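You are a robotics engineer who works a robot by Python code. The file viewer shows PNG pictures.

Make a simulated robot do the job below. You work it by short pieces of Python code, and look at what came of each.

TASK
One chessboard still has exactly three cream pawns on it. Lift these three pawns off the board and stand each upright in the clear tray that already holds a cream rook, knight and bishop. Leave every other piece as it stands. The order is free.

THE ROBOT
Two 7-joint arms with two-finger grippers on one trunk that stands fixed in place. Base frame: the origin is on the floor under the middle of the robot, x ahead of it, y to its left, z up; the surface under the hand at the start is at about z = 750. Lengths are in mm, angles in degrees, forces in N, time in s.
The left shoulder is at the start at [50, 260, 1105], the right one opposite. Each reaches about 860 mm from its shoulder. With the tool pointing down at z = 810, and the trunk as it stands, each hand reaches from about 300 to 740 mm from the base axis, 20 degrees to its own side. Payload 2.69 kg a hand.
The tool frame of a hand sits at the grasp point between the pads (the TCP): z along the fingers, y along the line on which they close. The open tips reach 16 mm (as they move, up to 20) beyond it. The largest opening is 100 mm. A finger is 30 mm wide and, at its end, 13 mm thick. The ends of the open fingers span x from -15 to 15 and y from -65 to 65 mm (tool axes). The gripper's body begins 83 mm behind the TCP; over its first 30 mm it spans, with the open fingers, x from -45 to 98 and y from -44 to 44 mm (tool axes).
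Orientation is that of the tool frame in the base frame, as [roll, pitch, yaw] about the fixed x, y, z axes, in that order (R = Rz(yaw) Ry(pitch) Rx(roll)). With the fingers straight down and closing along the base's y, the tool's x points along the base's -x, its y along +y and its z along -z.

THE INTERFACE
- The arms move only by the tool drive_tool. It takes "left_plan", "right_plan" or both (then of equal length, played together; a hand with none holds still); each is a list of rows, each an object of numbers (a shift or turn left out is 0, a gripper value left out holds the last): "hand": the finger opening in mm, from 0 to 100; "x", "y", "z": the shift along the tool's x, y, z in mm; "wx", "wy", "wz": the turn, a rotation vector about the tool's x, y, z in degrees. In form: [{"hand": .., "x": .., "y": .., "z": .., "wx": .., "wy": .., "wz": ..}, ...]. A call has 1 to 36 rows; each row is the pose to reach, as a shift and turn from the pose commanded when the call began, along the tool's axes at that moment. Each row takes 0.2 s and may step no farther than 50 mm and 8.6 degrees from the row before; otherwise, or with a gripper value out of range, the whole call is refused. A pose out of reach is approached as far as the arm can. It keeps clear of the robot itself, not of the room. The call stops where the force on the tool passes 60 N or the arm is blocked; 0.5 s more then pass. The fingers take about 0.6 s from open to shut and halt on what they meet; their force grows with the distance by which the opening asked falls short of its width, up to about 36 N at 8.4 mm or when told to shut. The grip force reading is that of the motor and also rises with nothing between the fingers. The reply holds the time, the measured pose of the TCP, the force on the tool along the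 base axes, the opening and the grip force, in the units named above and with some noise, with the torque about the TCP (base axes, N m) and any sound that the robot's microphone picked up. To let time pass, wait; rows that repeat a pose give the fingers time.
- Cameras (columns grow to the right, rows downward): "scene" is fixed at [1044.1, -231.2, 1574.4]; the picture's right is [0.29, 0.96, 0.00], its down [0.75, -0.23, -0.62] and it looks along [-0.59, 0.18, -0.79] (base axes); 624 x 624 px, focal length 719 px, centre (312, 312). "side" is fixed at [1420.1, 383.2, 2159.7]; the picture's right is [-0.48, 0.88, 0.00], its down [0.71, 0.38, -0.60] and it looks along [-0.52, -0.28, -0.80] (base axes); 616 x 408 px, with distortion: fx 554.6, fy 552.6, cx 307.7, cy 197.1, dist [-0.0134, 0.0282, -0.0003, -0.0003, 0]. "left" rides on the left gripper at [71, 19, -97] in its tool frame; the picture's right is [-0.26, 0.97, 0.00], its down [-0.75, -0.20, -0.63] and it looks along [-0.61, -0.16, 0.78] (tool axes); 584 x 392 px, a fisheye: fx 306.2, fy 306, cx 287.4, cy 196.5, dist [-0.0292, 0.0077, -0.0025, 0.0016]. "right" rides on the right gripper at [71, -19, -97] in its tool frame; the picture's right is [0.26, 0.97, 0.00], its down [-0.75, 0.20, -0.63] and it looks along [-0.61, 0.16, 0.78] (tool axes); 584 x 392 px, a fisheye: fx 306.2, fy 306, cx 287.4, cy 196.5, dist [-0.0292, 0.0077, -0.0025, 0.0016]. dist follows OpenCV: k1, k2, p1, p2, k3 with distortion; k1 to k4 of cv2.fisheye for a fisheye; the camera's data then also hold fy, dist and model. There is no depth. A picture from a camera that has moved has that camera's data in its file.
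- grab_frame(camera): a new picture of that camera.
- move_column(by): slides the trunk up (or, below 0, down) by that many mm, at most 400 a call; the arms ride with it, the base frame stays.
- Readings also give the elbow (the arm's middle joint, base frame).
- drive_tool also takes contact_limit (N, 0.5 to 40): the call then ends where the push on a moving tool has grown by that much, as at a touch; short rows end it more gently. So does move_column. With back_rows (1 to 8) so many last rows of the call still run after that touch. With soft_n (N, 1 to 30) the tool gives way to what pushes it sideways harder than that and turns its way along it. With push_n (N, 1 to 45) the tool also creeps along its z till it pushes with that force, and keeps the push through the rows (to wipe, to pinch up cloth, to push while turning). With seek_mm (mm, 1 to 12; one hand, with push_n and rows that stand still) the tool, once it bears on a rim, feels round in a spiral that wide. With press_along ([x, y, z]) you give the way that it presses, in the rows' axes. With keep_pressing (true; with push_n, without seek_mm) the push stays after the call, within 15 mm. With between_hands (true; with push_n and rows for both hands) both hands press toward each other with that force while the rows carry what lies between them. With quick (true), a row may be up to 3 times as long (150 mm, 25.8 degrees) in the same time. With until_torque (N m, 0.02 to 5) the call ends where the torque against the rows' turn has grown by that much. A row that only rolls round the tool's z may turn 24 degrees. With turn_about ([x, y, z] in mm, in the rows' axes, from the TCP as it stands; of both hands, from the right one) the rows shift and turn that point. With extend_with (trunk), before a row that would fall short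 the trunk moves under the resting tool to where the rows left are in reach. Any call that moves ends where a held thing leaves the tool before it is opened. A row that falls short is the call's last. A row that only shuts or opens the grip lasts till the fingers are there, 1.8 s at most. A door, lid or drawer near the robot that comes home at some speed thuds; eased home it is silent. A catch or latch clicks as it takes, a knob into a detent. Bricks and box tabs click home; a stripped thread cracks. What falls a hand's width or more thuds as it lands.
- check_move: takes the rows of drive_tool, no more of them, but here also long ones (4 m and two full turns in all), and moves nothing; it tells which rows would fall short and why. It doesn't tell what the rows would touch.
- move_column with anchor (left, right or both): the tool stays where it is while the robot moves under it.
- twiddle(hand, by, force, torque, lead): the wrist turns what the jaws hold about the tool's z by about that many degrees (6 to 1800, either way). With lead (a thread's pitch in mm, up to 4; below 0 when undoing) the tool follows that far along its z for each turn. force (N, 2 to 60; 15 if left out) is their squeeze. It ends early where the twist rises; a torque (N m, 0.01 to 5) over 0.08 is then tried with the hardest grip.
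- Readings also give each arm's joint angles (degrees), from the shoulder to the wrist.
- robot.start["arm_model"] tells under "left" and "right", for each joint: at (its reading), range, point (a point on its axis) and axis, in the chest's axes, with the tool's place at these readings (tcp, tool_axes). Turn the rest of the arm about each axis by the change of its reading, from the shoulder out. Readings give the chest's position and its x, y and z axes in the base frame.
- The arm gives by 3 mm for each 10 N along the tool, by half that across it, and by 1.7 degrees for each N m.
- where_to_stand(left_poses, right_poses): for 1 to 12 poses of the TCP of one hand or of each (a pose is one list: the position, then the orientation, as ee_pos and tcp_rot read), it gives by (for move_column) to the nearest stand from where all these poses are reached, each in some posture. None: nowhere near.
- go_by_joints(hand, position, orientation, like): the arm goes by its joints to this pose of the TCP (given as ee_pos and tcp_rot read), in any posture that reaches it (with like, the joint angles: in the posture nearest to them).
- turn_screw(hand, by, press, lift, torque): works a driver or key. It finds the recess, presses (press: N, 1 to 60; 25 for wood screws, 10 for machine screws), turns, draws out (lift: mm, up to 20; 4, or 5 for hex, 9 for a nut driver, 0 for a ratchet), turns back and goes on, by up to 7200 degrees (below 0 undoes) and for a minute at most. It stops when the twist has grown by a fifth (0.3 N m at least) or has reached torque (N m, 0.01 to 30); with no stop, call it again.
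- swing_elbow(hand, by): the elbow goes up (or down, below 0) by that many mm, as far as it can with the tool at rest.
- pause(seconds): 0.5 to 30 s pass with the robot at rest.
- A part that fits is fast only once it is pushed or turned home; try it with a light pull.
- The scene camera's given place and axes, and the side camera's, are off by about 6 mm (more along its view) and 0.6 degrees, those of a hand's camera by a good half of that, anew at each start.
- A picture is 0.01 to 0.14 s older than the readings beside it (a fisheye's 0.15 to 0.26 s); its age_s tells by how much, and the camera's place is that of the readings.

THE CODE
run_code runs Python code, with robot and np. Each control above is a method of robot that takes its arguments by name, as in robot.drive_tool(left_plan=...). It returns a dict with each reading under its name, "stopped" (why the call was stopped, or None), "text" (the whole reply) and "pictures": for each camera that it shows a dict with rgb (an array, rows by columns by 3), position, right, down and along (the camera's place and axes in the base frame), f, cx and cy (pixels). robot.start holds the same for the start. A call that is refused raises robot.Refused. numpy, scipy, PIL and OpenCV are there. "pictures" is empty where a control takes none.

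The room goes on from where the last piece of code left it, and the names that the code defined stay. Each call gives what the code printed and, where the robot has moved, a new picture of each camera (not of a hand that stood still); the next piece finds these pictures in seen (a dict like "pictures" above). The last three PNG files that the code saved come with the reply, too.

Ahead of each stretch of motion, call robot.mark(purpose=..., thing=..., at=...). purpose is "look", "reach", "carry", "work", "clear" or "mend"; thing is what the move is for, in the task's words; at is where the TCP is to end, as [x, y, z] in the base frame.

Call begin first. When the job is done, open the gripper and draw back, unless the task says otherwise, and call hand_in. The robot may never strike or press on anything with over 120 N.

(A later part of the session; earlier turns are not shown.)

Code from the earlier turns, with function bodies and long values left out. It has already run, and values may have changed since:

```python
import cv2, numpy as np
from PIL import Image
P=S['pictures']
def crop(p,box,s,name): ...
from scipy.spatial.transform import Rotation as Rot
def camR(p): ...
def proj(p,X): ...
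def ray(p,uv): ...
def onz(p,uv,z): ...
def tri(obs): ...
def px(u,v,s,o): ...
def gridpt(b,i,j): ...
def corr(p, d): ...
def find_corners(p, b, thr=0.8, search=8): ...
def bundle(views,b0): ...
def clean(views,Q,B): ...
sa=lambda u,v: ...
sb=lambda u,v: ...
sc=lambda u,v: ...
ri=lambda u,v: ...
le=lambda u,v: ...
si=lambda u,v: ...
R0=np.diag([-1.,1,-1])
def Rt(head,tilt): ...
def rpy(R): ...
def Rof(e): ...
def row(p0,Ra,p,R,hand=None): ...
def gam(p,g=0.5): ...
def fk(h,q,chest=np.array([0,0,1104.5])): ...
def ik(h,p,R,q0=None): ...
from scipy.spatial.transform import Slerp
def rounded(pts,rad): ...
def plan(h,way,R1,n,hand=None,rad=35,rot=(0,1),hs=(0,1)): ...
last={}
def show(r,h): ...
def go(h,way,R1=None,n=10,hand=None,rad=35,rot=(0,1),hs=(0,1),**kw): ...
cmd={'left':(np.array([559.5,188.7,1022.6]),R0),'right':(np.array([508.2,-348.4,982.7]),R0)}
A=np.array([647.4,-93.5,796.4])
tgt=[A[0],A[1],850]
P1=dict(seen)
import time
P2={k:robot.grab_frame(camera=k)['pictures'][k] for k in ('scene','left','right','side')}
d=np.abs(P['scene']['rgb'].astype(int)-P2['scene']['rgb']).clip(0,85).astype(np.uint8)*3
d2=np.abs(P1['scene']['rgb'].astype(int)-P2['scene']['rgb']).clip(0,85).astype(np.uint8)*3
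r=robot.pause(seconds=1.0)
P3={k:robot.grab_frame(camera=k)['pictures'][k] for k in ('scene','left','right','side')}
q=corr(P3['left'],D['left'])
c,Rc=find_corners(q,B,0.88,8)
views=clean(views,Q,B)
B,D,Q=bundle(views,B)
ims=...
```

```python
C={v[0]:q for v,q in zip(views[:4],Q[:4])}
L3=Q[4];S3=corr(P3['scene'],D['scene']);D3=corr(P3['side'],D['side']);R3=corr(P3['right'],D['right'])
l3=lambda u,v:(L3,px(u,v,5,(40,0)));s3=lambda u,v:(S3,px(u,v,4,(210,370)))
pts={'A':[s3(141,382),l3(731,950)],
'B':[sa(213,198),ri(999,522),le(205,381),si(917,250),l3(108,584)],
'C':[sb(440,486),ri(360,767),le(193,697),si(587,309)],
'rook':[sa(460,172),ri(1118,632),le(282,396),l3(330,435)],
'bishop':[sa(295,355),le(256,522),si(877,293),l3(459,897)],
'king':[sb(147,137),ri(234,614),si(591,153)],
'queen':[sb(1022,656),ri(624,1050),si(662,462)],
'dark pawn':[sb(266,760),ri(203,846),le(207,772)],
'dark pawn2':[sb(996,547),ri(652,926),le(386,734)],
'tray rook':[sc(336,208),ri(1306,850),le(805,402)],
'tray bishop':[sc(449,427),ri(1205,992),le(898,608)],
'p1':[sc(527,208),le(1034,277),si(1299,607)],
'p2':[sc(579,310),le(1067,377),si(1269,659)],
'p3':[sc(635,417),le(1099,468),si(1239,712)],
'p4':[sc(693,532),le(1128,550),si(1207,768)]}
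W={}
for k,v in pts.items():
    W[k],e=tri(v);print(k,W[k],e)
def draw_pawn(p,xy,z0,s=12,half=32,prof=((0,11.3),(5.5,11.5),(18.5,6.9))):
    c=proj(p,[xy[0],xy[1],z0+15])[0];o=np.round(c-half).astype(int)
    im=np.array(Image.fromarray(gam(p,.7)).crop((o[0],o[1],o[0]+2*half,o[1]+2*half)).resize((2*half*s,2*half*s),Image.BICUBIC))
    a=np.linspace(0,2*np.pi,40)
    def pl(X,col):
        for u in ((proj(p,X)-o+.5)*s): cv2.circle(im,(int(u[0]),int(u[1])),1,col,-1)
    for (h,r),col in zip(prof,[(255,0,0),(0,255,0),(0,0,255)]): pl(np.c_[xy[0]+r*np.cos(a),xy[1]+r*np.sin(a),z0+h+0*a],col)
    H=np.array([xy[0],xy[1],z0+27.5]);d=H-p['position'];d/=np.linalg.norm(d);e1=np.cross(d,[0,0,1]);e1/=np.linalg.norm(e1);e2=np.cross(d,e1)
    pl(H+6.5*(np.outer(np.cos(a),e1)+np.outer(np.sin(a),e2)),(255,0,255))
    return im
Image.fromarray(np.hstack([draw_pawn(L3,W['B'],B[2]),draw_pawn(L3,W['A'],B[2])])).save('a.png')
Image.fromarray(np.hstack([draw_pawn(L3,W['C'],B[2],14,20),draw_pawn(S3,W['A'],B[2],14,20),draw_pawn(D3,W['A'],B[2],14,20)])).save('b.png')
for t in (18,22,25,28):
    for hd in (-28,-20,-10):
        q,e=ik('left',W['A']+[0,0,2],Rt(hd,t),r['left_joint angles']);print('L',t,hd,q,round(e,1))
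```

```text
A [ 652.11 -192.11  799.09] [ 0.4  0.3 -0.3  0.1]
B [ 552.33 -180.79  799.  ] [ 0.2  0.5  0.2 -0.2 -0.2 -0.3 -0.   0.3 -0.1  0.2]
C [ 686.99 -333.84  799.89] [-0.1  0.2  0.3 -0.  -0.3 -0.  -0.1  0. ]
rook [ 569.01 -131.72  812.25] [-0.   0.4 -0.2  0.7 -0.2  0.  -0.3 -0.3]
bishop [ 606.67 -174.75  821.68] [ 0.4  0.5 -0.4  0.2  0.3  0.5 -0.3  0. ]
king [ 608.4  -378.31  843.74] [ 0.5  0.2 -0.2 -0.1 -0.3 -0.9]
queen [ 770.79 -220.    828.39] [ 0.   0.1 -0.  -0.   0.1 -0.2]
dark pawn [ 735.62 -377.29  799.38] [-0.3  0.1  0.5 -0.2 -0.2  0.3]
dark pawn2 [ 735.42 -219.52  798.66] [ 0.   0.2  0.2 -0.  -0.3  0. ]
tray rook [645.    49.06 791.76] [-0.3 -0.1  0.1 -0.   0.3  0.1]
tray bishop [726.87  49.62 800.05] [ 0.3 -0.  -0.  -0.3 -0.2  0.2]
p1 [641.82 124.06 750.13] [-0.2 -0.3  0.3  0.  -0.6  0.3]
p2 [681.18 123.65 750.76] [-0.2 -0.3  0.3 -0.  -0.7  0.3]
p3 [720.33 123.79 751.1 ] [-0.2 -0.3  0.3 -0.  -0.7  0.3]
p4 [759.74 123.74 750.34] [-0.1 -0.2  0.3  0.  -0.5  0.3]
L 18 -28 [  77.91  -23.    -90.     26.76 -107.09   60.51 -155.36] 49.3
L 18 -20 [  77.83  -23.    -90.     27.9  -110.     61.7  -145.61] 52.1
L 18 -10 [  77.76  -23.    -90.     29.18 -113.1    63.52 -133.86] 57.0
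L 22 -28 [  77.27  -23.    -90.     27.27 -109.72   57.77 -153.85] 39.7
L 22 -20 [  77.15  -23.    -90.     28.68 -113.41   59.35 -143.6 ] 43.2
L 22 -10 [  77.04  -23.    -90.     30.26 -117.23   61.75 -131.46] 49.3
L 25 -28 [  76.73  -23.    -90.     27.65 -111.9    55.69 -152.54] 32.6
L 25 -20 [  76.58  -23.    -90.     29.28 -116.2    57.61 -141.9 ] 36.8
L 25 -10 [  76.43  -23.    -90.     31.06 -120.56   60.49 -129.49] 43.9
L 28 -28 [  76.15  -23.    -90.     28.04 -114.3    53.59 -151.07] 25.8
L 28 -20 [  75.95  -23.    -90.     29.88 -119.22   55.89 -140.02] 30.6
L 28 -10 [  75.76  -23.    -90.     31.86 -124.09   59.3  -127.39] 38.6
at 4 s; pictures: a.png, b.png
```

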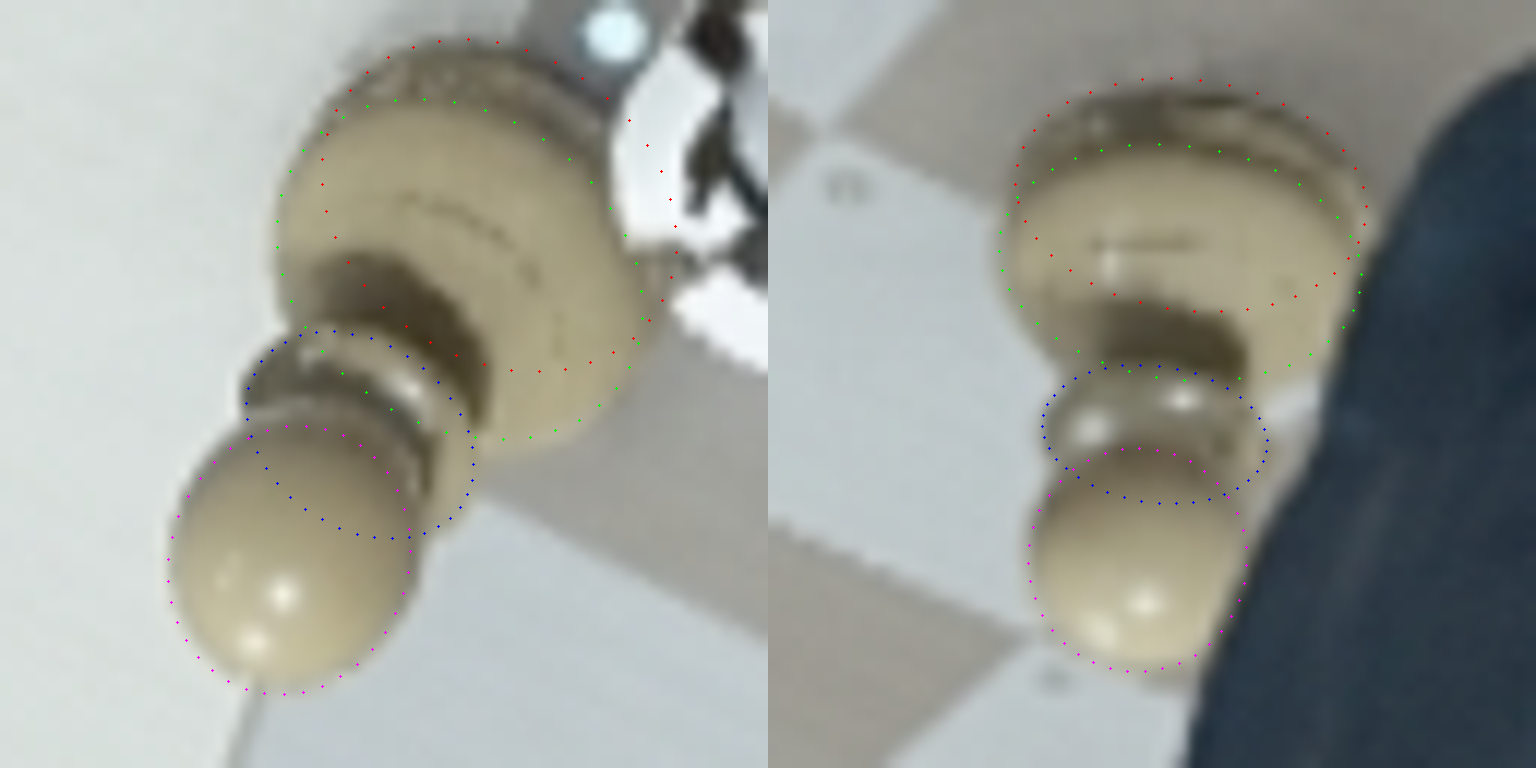

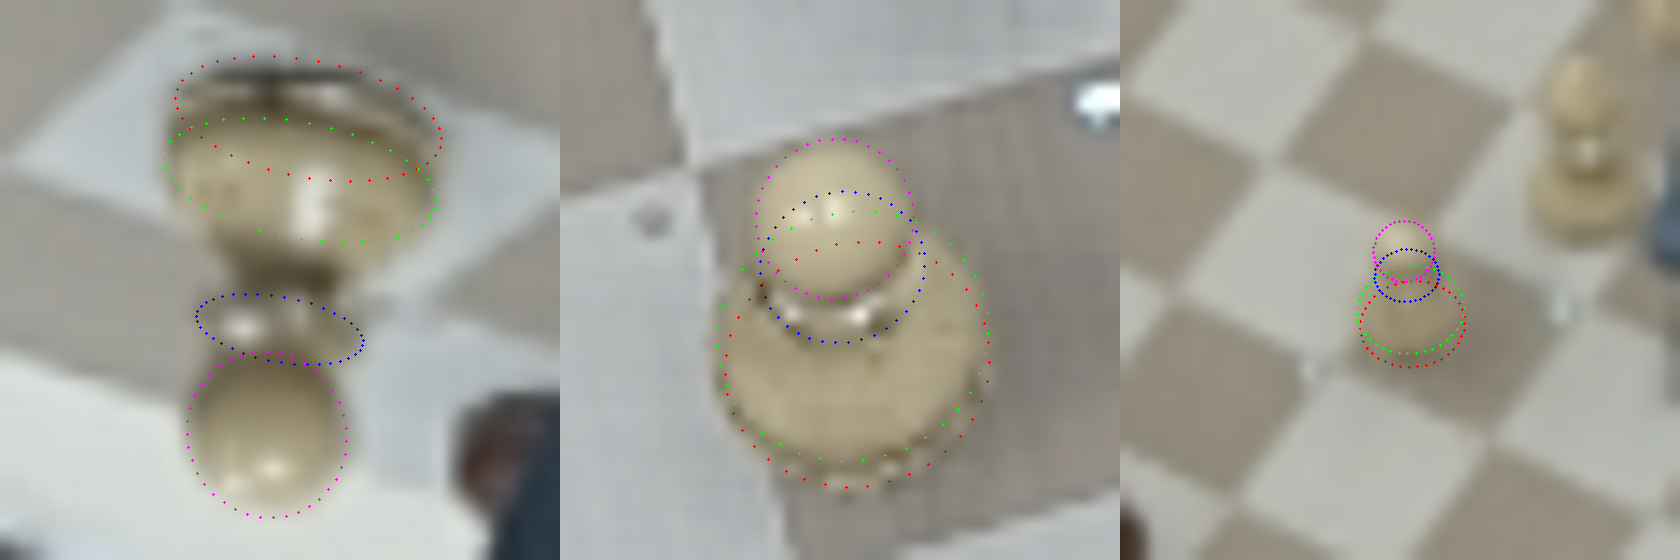

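```python
pl_=np.array(r['left_ee_pos']);Rl=Rof(r['left_tcp_rot'])
def on_tool_plane(p,uv,axis,val,pt,R):
    o=R.T@(p['position']-pt);d=R.T@ray(p,uv);return o+d*(val-o[axis])/d[axis]
for uv in [(349,235),(546,270)]: print('front cap',on_tool_plane(*s3(*uv),2,13,pl_,Rl))
def draw_fingers(p,pt,R,w,box,s,name):
    im=np.array(Image.fromarray(gam(p,.5)).crop(box).resize(((box[2]-box[0])*s,(box[3]-box[1])*s),Image.BICUBIC))
    f=lambda X:np.round((proj(p,np.array(X)@R.T+pt)-box[:2]+.5)*s).astype(np.int32)
    for sg in(-1,1):
        for z,col in((-12,(255,255,0)),(0,(255,0,0)),(12,(0,255,0)),(20,(0,255,255))):
            y=sg*w/2*(1+z/95)
            cv2.polylines(im,[f([[-15,y,z],[15,y,z]])],False,col,1)
        cv2.polylines(im,[f([[0,sg*w/2*(1-12/95),-12],[0,sg*w/2*(1+20/95),20]])],False,(255,0,0),1)
    Image.fromarray(im).save(name)
draw_fingers(L3,pl_,Rl,39.5,(180,100,410,270),6,'a.png')
draw_fingers(S3,pl_,Rl,39.5,(275,370,385,460),10,'b.png')
for t in (18,20,22):
    for hd in (-30,-36):
        q,e=ik('left',W['B']+[0,0,3],Rt(hd,t),r['left_joint angles']);print('L',t,hd,q,round(e,1))
for t in (28,30,32,34):
    for hd in (22,30,36):
        q,e=ik('right',np.array([680,122,781]),Rt(hd,t));print('R',t,hd,q,round(e,1))
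for t in (20,22):
    for hd in (22,30):
        q,e=ik('right',np.array([636,122,781]),Rt(hd,t));print('R1',t,hd,q,round(e,1))
```

```text
front cap [ -9.27 -29.97  13.  ]
front cap [-9.21 27.24 13.  ]
L 18 -30 [  78.32  -19.52  -93.62   45.06 -109.21   68.04 -141.68] 0.0
L 18 -36 [  78.17  -18.62  -93.12   45.62 -107.92   67.12 -148.43] 0.0
L 20 -30 [  78.22  -18.06  -94.05   48.23 -111.19   66.7  -139.24] 0.0
L 20 -36 [  78.06  -17.09  -93.54   48.8  -109.73   65.58 -146.1 ] 0.0
L 22 -30 [  78.04  -16.75  -94.4    51.1  -113.38   65.44 -136.89] 0.0
L 22 -36 [  77.89  -15.69  -93.89   51.7  -111.74   64.11 -143.85] 0.0
R 28 22 [  75.05  -23.    -89.88   17.51 -111.39   51.88 -155.66] 8.0
R 28 30 [  75.22  -23.    -89.7    15.27 -105.17   50.4  -168.32] 5.9
R 28 36 [  77.91  -19.95 -102.89   20.77  -90.17   47.69 -172.  ] 9.2
R 30 22 [  74.62  -23.    -89.75   17.73 -113.06   50.32 -154.62] 3.5
R 30 30 [  74.69  -23.    -88.73   15.29 -106.97   48.75 -167.93] 1.2
R 30 36 [  77.63  -19.56 -103.03   21.2   -90.35   45.78 -172.  ] 4.6
R 32 22 [  72.46  -22.28  -81.1    19.64 -124.03   50.4  -153.5 ] 0.0
R 32 30 [  71.96  -19.92  -78.7    21.95 -120.83   49.56 -164.33] 0.0
R 32 36 [  76.38  -18.93  -98.53   21.74  -95.46   44.76 -172.  ] 0.3
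R 34 22 [  71.51  -19.28  -81.67   25.83 -127.56   50.07 -149.07] 0.0
R 34 30 [  70.97  -17.14  -79.31   27.56 -123.72   48.7  -160.45] 0.0
R 34 36 [  70.71  -16.38  -77.31   27.13 -119.94   47.95 -170.32] 0.0
R1 20 22 [  73.36  -22.01  -79.51   23.81 -120.3    64.39 -153.65] 0.0
R1 20 30 [  73.06  -20.47  -78.4    25.33 -118.44   63.81 -162.74] 0.0
R1 22 22 [  72.46  -19.17  -80.06   29.81 -122.64   63.88 -150.07] 0.0
R1 22 30 [  72.14  -17.67  -78.91   31.07 -120.44   62.99 -159.46] 0.0
at 4 s; pictures: a.png, b.png
```

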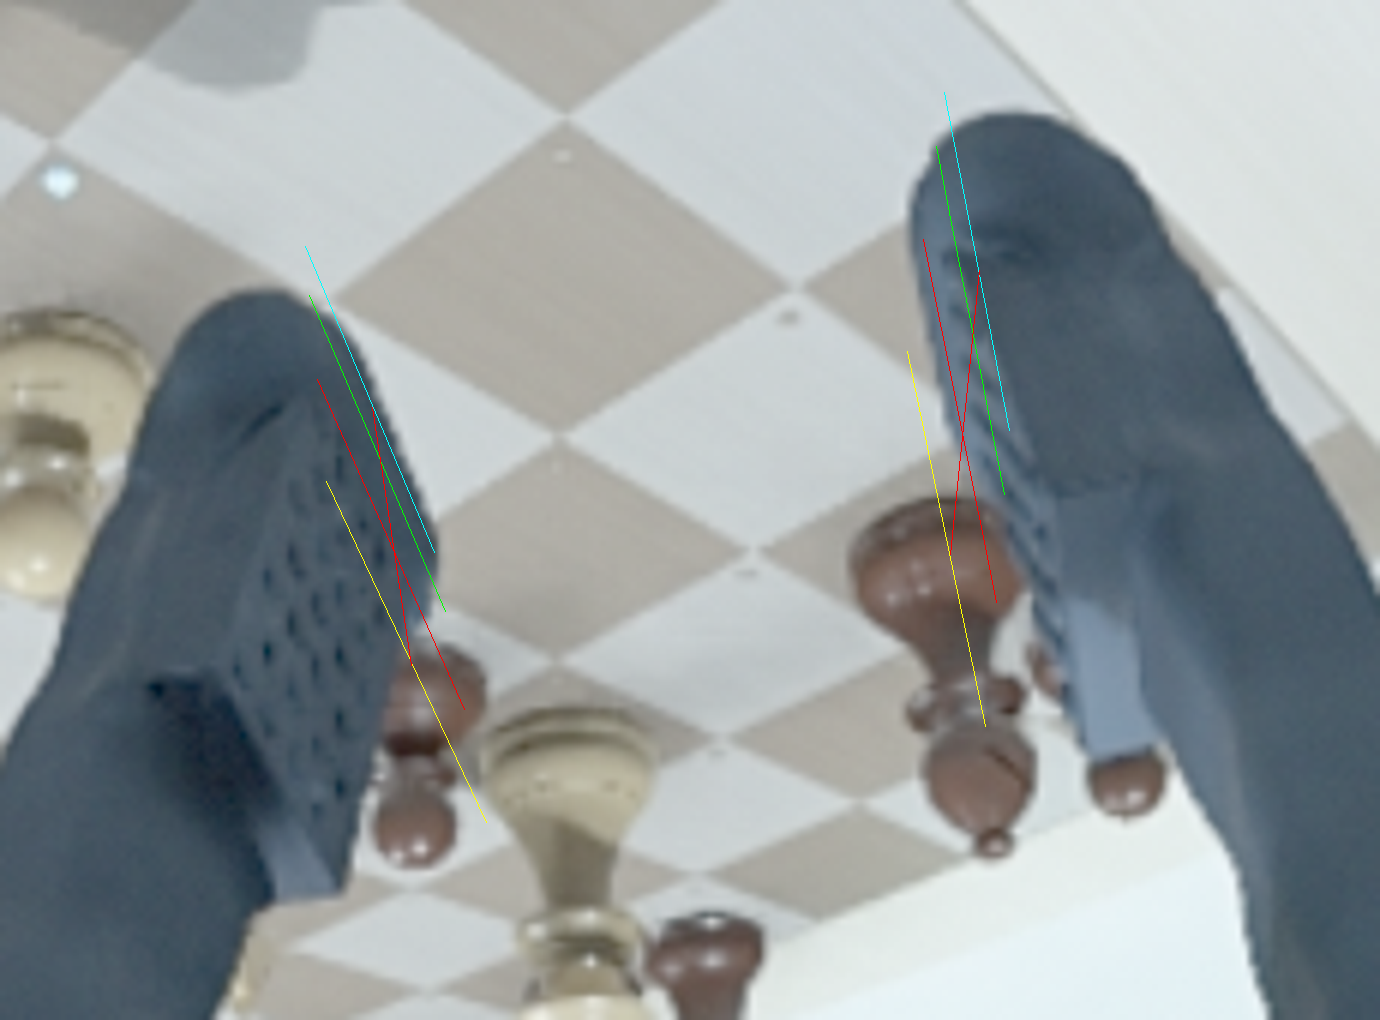

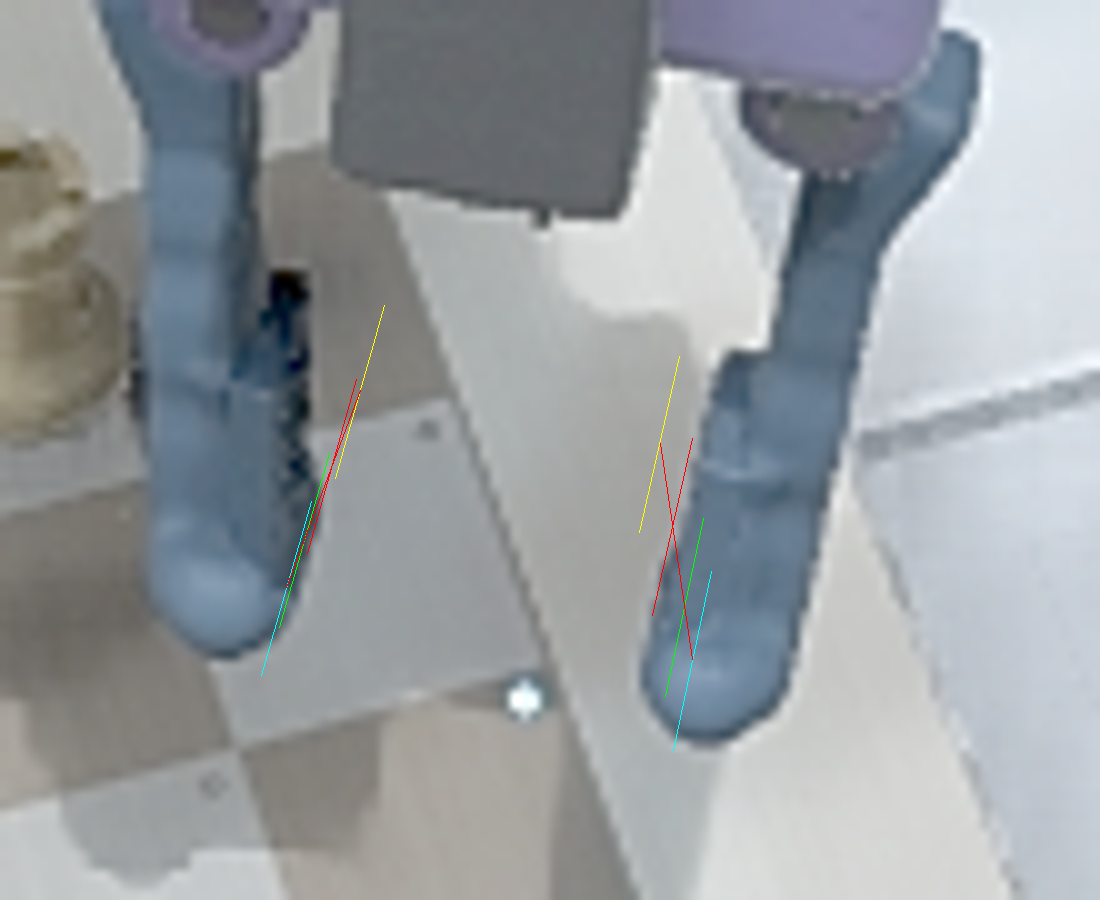

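```python
for a,b in [((195,680),(305,272)),((343,893),(272,395)),((1062,610),(725,352)),((1092,757),(697,470))]:
    X,e=tri([(L3,px(*a,6,(180,100))),(S3,px(*b,10,(275,370)))]);print(Rl.T@(X-pl_),e)
# round ends seen by the hand camera: centre directions and angular radii
def sphere_from_outline(p,uvs,rad,pt,R):
    ds=np.array([ray(p,u) for u in uvs]);n=np.linalg.lstsq(ds,np.ones(len(ds)),rcond=None)[0];ca=1/np.linalg.norm(n)
    return R.T@(p['position']+n*ca*rad/np.sqrt(1-ca*ca)-pt),n*ca
for o,s in [([(168,350),(200,312),(262,290),(320,308),(360,352)],(222,590)),([(910,205),(940,145),(1010,113),(1080,133),(1135,180)],(715,672))]:
    X,d=sphere_from_outline(L3,[px(*a,6,(180,100)) for a in o],7.5,pl_,Rl)
    oo=Rl.T@(L3['position']-pl_);dd=Rl.T@d
    print(X,[oo+dd*(z-oo[2])/dd[2] for z in (11,13)],[on_tool_plane(S3,px(*s,10,(275,370)),2,z,pl_,Rl) for z in (11,13)])
print(on_tool_plane(S3,px(228,10,10,(275,370)),0,-18,pl_,Rl),on_tool_plane(S3,px(825,115,10,(275,370)),0,-18,pl_,Rl))
```

```text
[  9.13 -26.67 -20.51] [ 0.2 -0.1 -0.6 -0.4]
[-11.66 -25.61 -19.61] [ 0. -0. -0. -0.]
[  3.99  22.68 -23.47] [ 0.1 -0.  -0.4 -0. ]
[-11.82  23.37 -19.71] [-0.2  0.1  0.7  0.1]
[ 10.66 -26.6    6.94] [array([  8.34, -28.29,  11.  ]), array([  7.19, -29.12,  13.  ])] [array([-11.77, -29.62,  11.  ]), array([ -9.69, -29.94,  13.  ])]
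[13.51 26.08  0.55] [array([ 7.44, 27.03, 11.  ]), array([ 6.28, 27.21, 13.  ])] [array([-10.82,  27.29,  11.  ]), array([-8.74, 27.17, 13.  ])]
[-18.   -32.51 -78.37] [-18.    31.89 -77.82]
at 4 s; pictures: none, as the robot has not moved
```

```python
ZB=B[2];ZT=750.6
def tcp_for(xy,z0,R,h=23.5): return np.array([xy[0],xy[1],z0+h])-R@np.array([0,0,12.])
RB=Rt(-32,17);gB=tcp_for(W['B'],ZB,RB);print(gB)
hov=gB+[0,0,32]
way=[[630,-110,868],[gB[0],gB[1],872],hov]
rows,poses=plan('left',way,RB,9,(40,28),rad=25)
print(np.array([p for p,_ in poses]));print(robot.check_move(left_plan=rows+[row(*cmd['left'],gB,RB)])['text'])
robot.mark(purpose='reach',thing='cream pawn at the near edge of the board',at=list(map(float,gB)))
r=go('left',way,RB,9,(40,28),rad=25)
```

```text
[ 549.35 -178.93  807.07]
[[ 644.21  -96.52  853.29]
 [ 635.48 -104.75  861.78]
 [ 620.32 -118.22  867.87]
 [ 601.2  -134.62  869.43]
 [ 581.02 -151.86  870.43]
 [ 561.85 -168.25  870.77]
 [ 549.65 -178.67  859.24]
 [ 549.35 -178.93  844.56]
 [ 549.35 -178.93  839.07]]
every row is in reach
left stopped: None t 6.7 {'ee_pos': [549.4, -178.1, 838.4], 'tcp_rot': [-180.0, 17.1, 148.2], 'force': [-0.1, 0.3, -0.9], 'torque': [0.0, 0.02, -0.01], 'gripper_width': 27.9, 'grasp_force': 0.0, 'joint angles': [82.3, -18.1, -92.2, 48.4, -105.8, 71.4, -142.9], 'elbow': [355.9, 141.6, 1062.8]} [-0.1, 0.8, 1104.7]
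at 7 s; pictures: scene, left, side
```

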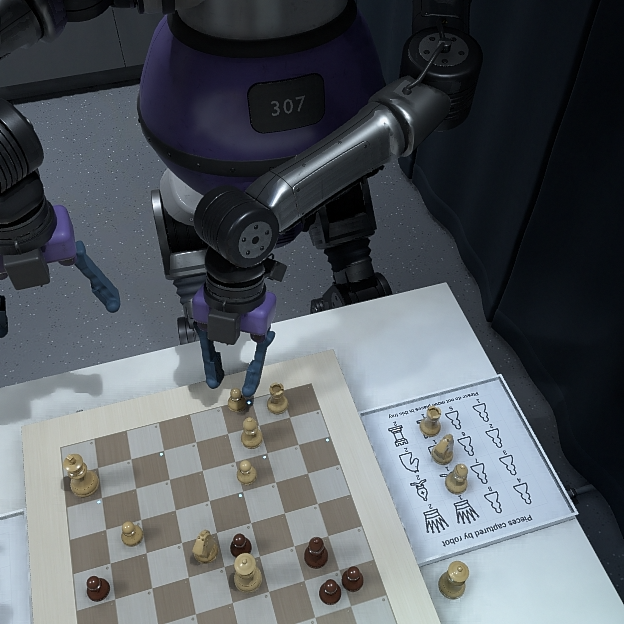

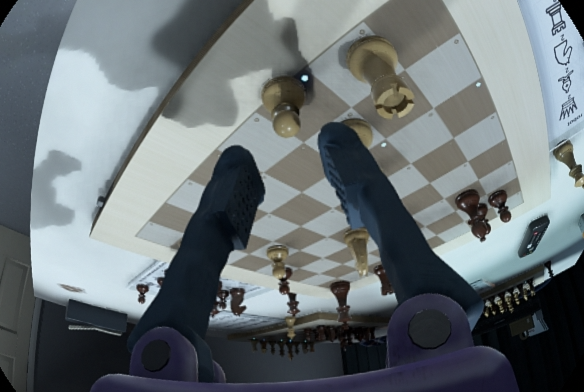

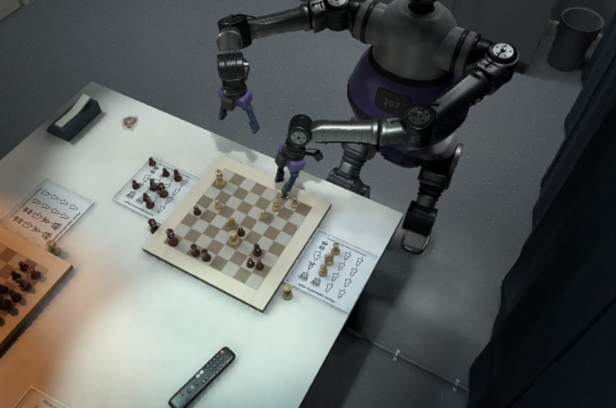

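```python
def now(h):
    r=last['r'];return np.array(r[h+'_ee_pos']),Rof(r[h+'_tcp_rot'])
L4=corr(seen['left'],D['left']);S4=corr(seen['scene'],D['scene'])
Image.fromarray(np.hstack([draw_pawn(L4,W['B'],ZB,9,42),draw_pawn(S4,W['B'],ZB,9,42)])).save('a.png')
def draw_caps(p,pt,R,w,s=8,half=50):
    c=proj(p,pt+R@[0,0,6])[0];o=np.round(c-half).astype(int)
    im=np.array(Image.fromarray(gam(p,.55)).crop((o[0],o[1],o[0]+2*half,o[1]+2*half)).resize((2*half*s,2*half*s),Image.BICUBIC))
    a=np.linspace(0,2*np.pi,40)
    for sy in(-1,1):
        for sx in(-1,1):
            H=pt+R@[8*sx,sy*(w/2+8.3),12];d=H-p['position'];d/=np.linalg.norm(d);e1=np.cross(d,[0,0,1]);e1/=np.linalg.norm(e1);e2=np.cross(d,e1)
            for u in (proj(p,H+7.5*(np.outer(np.cos(a),e1)+np.outer(np.sin(a),e2)))-o+.5)*s: cv2.circle(im,(int(u[0]),int(u[1])),1,(255,0,0) if sx>0 else (255,255,0),-1)
    return im
Image.fromarray(np.hstack([draw_caps(L4,*now('left'),27.9,4,100),draw_caps(S4,*now('left'),27.9,10,40)])).save('b.png')
```

```text
at 7 s; pictures: a.png, b.png
```

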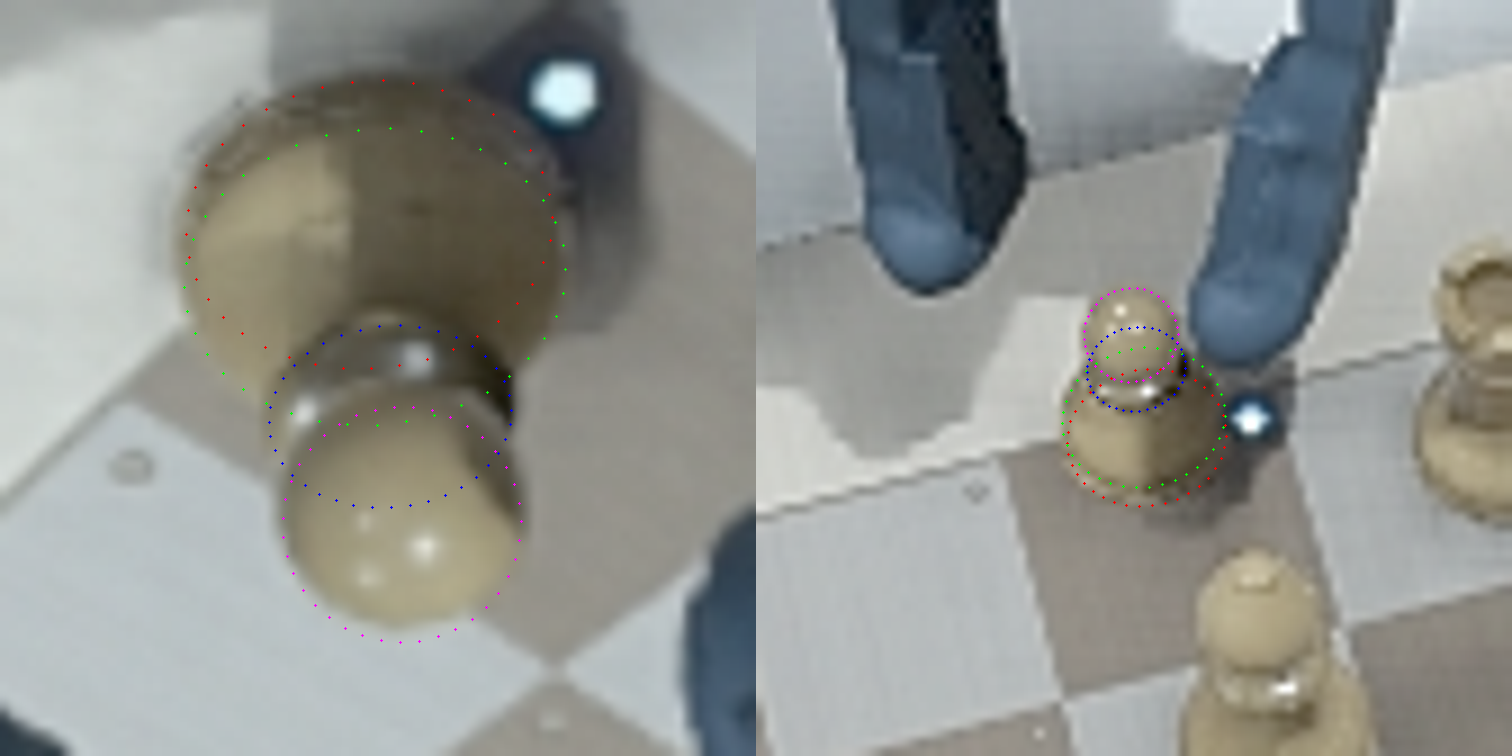

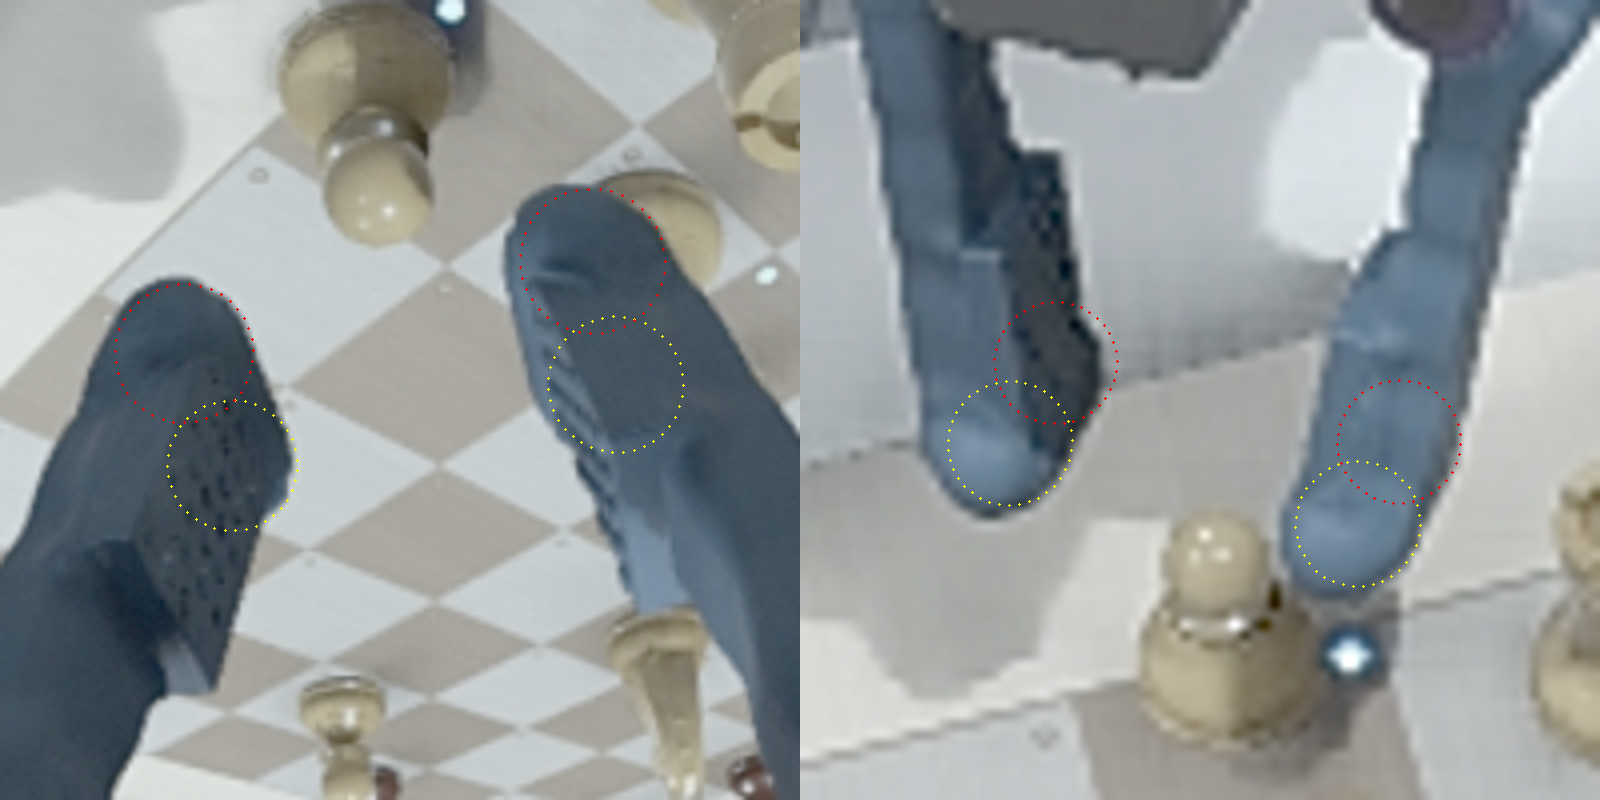

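```python
def run(h,rows,end,**kw):
    r=robot.drive_tool(**{h+'_plan':rows},**kw);last['r']=r
    cmd[h]=end if r['stopped'] is None else (np.array(r[h+'_ee_pos']),Rof(r[h+'_tcp_rot']))
    show(r,h);print([l for l in r['text'].split('\n') if ':' not in l or 'sound' in l]);return r
gB2=gB+RB@[0,.6,0]
rows,poses=plan('left',[gB2],RB,5,(28,28))
rows+=[dict(rows[-1],hand=20.),dict(rows[-1],hand=14.),dict(rows[-1],hand=7.5)]
r=run('left',rows,poses[-1])
L4=corr(seen['left'],D['left']);S4=corr(seen['scene'],D['scene'])
Image.fromarray(np.hstack([draw_pawn(L4,W['B'],ZB,8,50),draw_pawn(S4,W['B'],ZB,16,25)])).save('a.png')
```

```text
left stopped: None t 9.3 {'ee_pos': [549.4, -177.9, 807.3], 'tcp_rot': [-179.9, 17.1, 148.2], 'force': [0.2, 0.1, 0.2], 'mean force': [-0.21, -0.36, 0.44], 'torque': [0.04, 0.03, -0.01], 'gripper_width': 12.4, 'grasp_force': 16.1, 'joint angles': [79.3, -18.7, -94.2, 46.3, -107.0, 68.5, -143.4], 'elbow': [350.5, 137.0, 1047.8]} [-0.1, 0.8, 1104.7]
[]
at 9 s; pictures: scene, left, side, a.png
```

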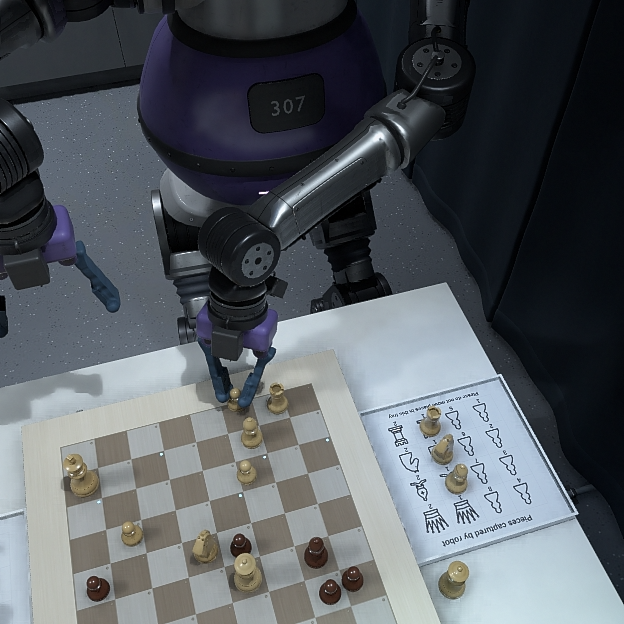

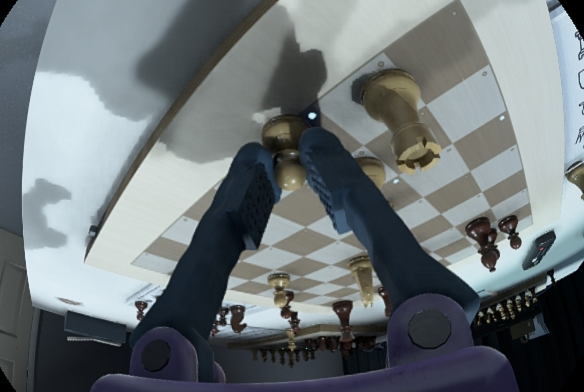

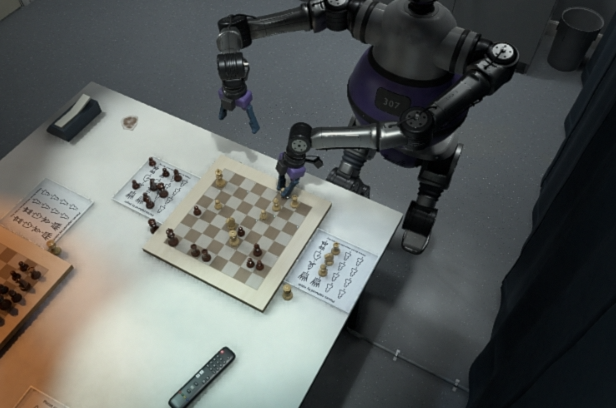

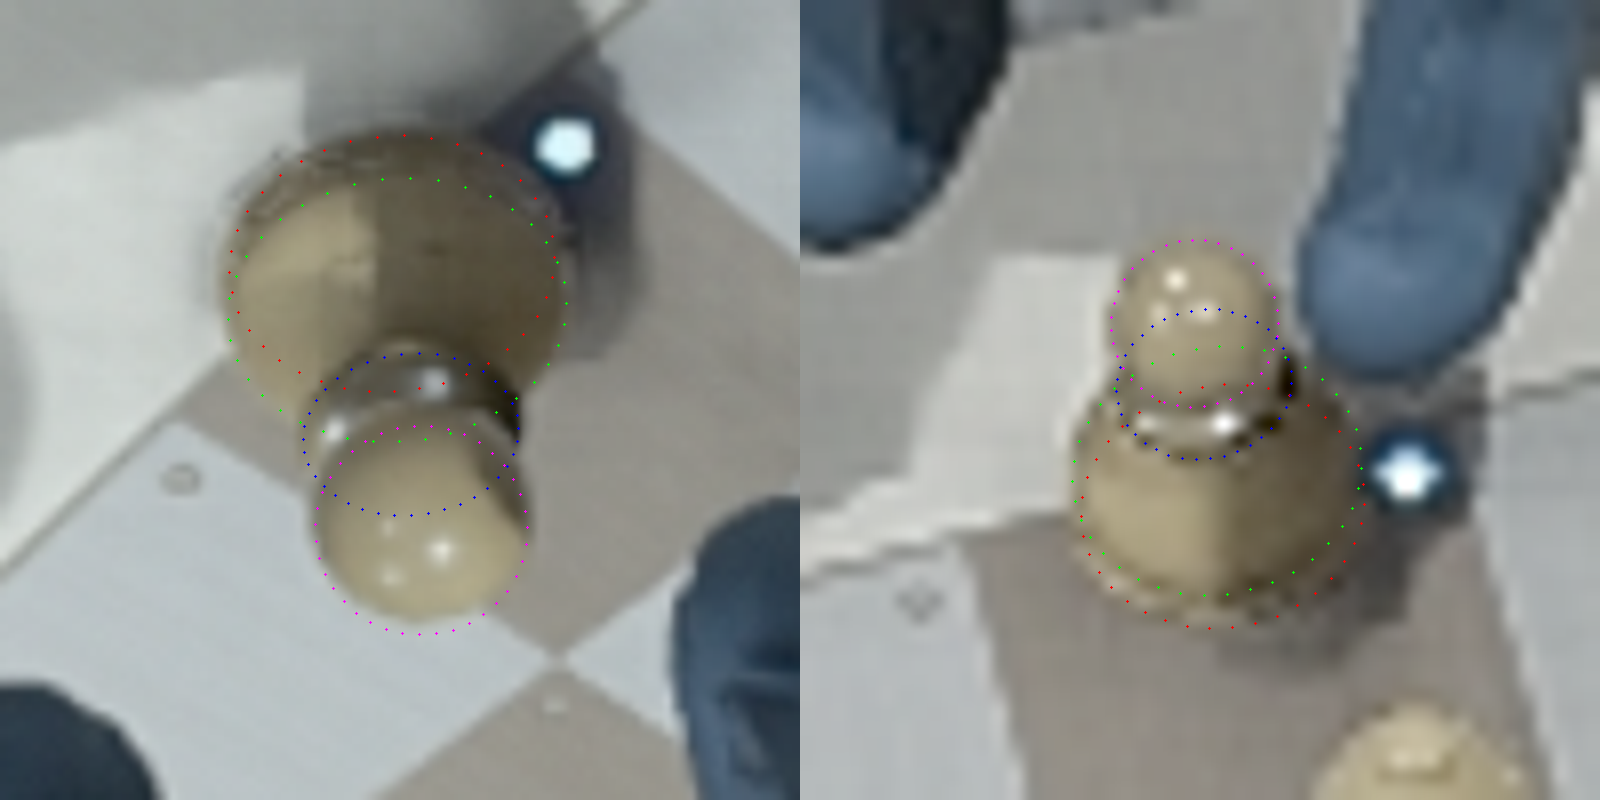

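```python
def cam(n): return corr(robot.grab_frame(camera=n)['pictures'][n],D[n])
L5=cam('left');S5=cam('scene')
Image.fromarray(np.hstack([draw_pawn(L5,W['B'],ZB,8,50),draw_pawn(S5,W['B'],ZB,16,25)])).save('a.png')
RP=Rt(-12,17);spot3=[727,124];pP=tcp_for(spot3,ZT,RP)
wayc=[[gB2[0],gB2[1],878],[pP[0],pP[1],862],pP+[0,0,14]]
rows,poses=plan('left',wayc,RP,18,None,rad=30,rot=(.12,.85))
print(np.array([p for p,_ in poses]));print(robot.check_move(left_plan=rows+[row(*cmd['left'],pP,RP)])['text'])
```

```text
[[ 549.67 -178.42  811.17]
 [ 549.67 -178.42  822.86]
 [ 549.67 -178.42  841.18]
 [ 551.39 -175.42  864.67]
 [ 563.52 -154.28  876.65]
 [ 579.69 -126.08  875.24]
 [ 597.28  -95.43  873.62]
 [ 615.81  -63.13  871.92]
 [ 634.8   -30.01  870.17]
 [ 653.8     3.11  868.42]
 [ 672.33   35.4   866.71]
 [ 689.91   66.06  865.1 ]
 [ 706.08   94.25  863.61]
 [ 719.45  117.55  855.56]
 [ 723.54  124.68  833.69]
 [ 723.57  124.73  815.37]
 [ 723.57  124.73  803.68]
 [ 723.57  124.73  799.58]]
every row is in reach
at 9 s; pictures: scene, side, a.png
```

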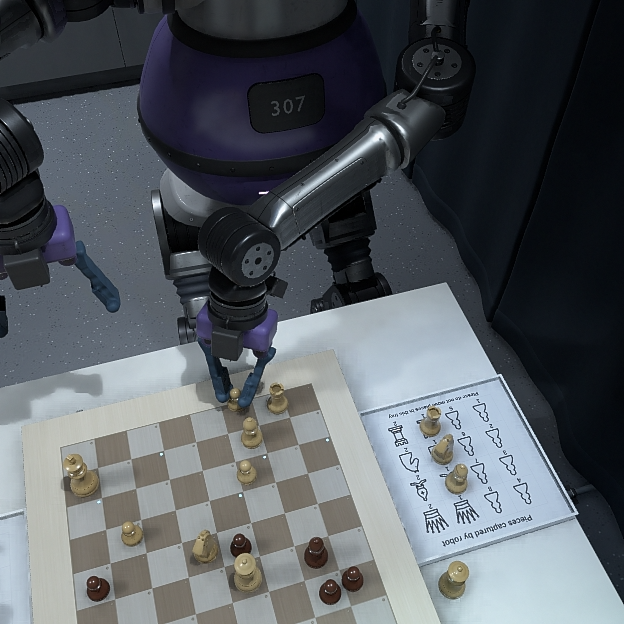

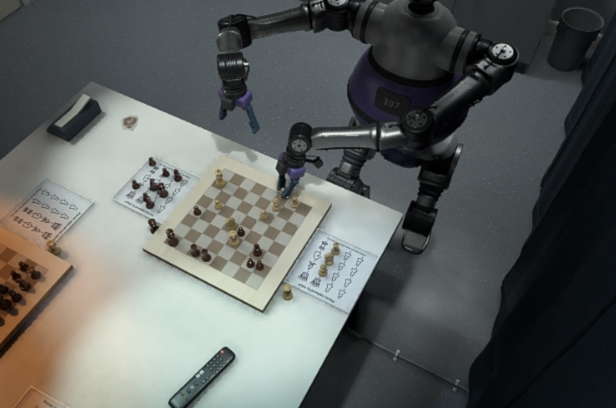

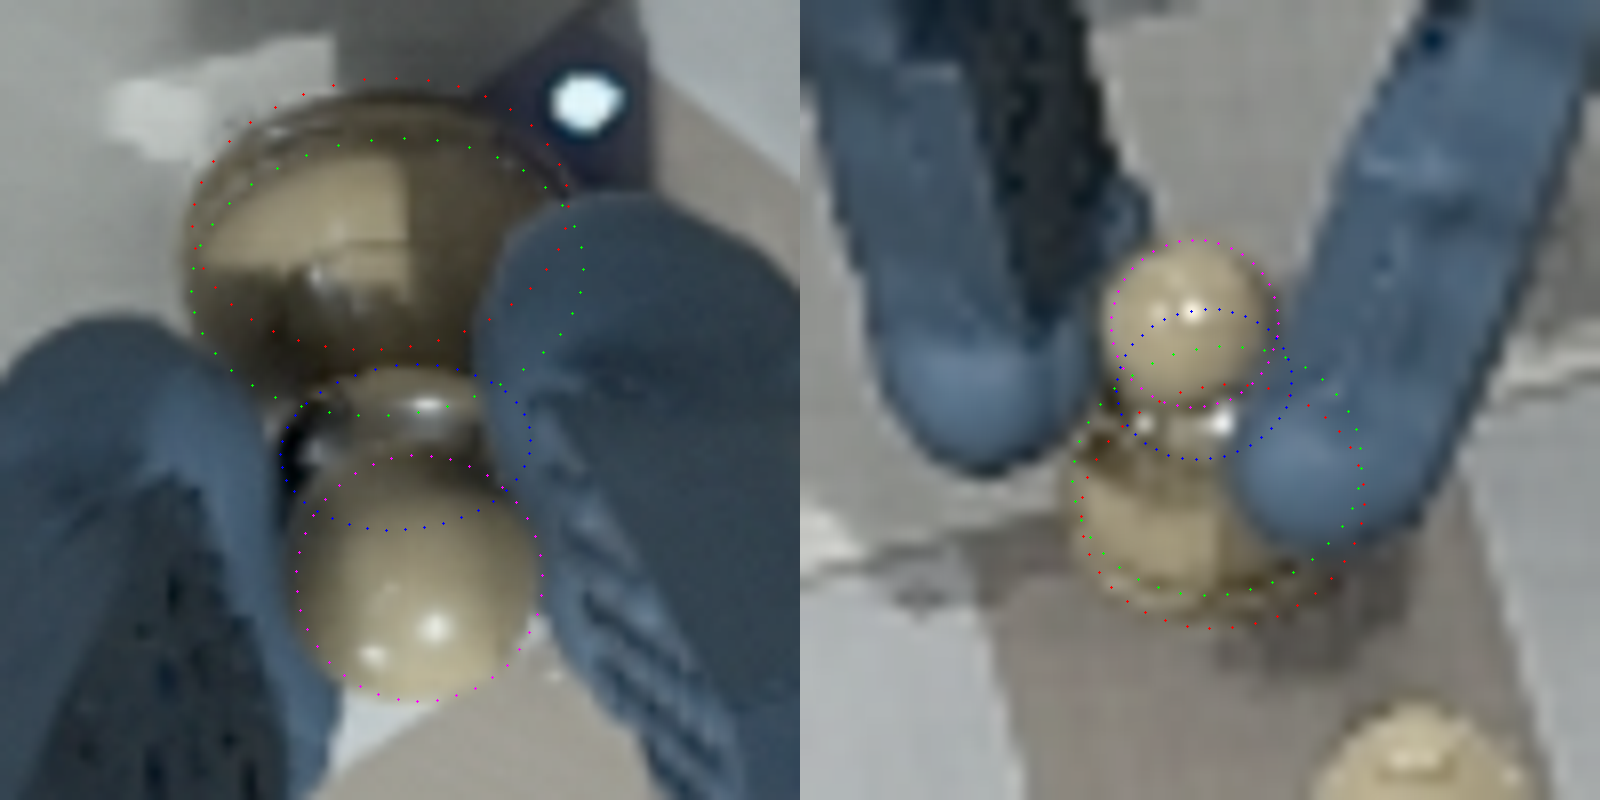

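```python
pg,Rg=now('left');inhand=Rg.T@(np.array([W['B'][0],W['B'][1],ZB])-pg)
robot.mark(purpose='carry',thing='cream pawn to the clear tray',at=list(map(float,pP)))
wayc[-1]=pP+[0,0,8]
rows,poses=plan('left',wayc,RP,18,None,rad=30,rot=(.12,.85))
r=run('left',rows,poses[-1])
pg,Rg=now('left');foot=pg+Rg@inhand;print(foot)
L6=cam('left');S6=cam('scene')
Image.fromarray(np.hstack([draw_pawn(L6,foot,foot[2],8,50),draw_pawn(S6,foot,foot[2],16,25)])).save('a.png')
```

```text
left stopped: None t 13.3 {'ee_pos': [723.2, 125.4, 794.4], 'tcp_rot': [179.8, 16.8, 168.0], 'force': [0.5, 0.3, 0.3], 'torque': [-0.02, 0.01, 0.0], 'gripper_width': 12.4, 'grasp_force': 15.9, 'joint angles': [79.0, 3.8, -88.3, 30.4, -101.3, 64.9, -163.6], 'elbow': [373.9, 259.9, 1040.4]} [-0.1, 0.8, 1104.7]
[]
[726.79 123.89 759.17]
at 13 s; pictures: scene, left, side, a.png
```

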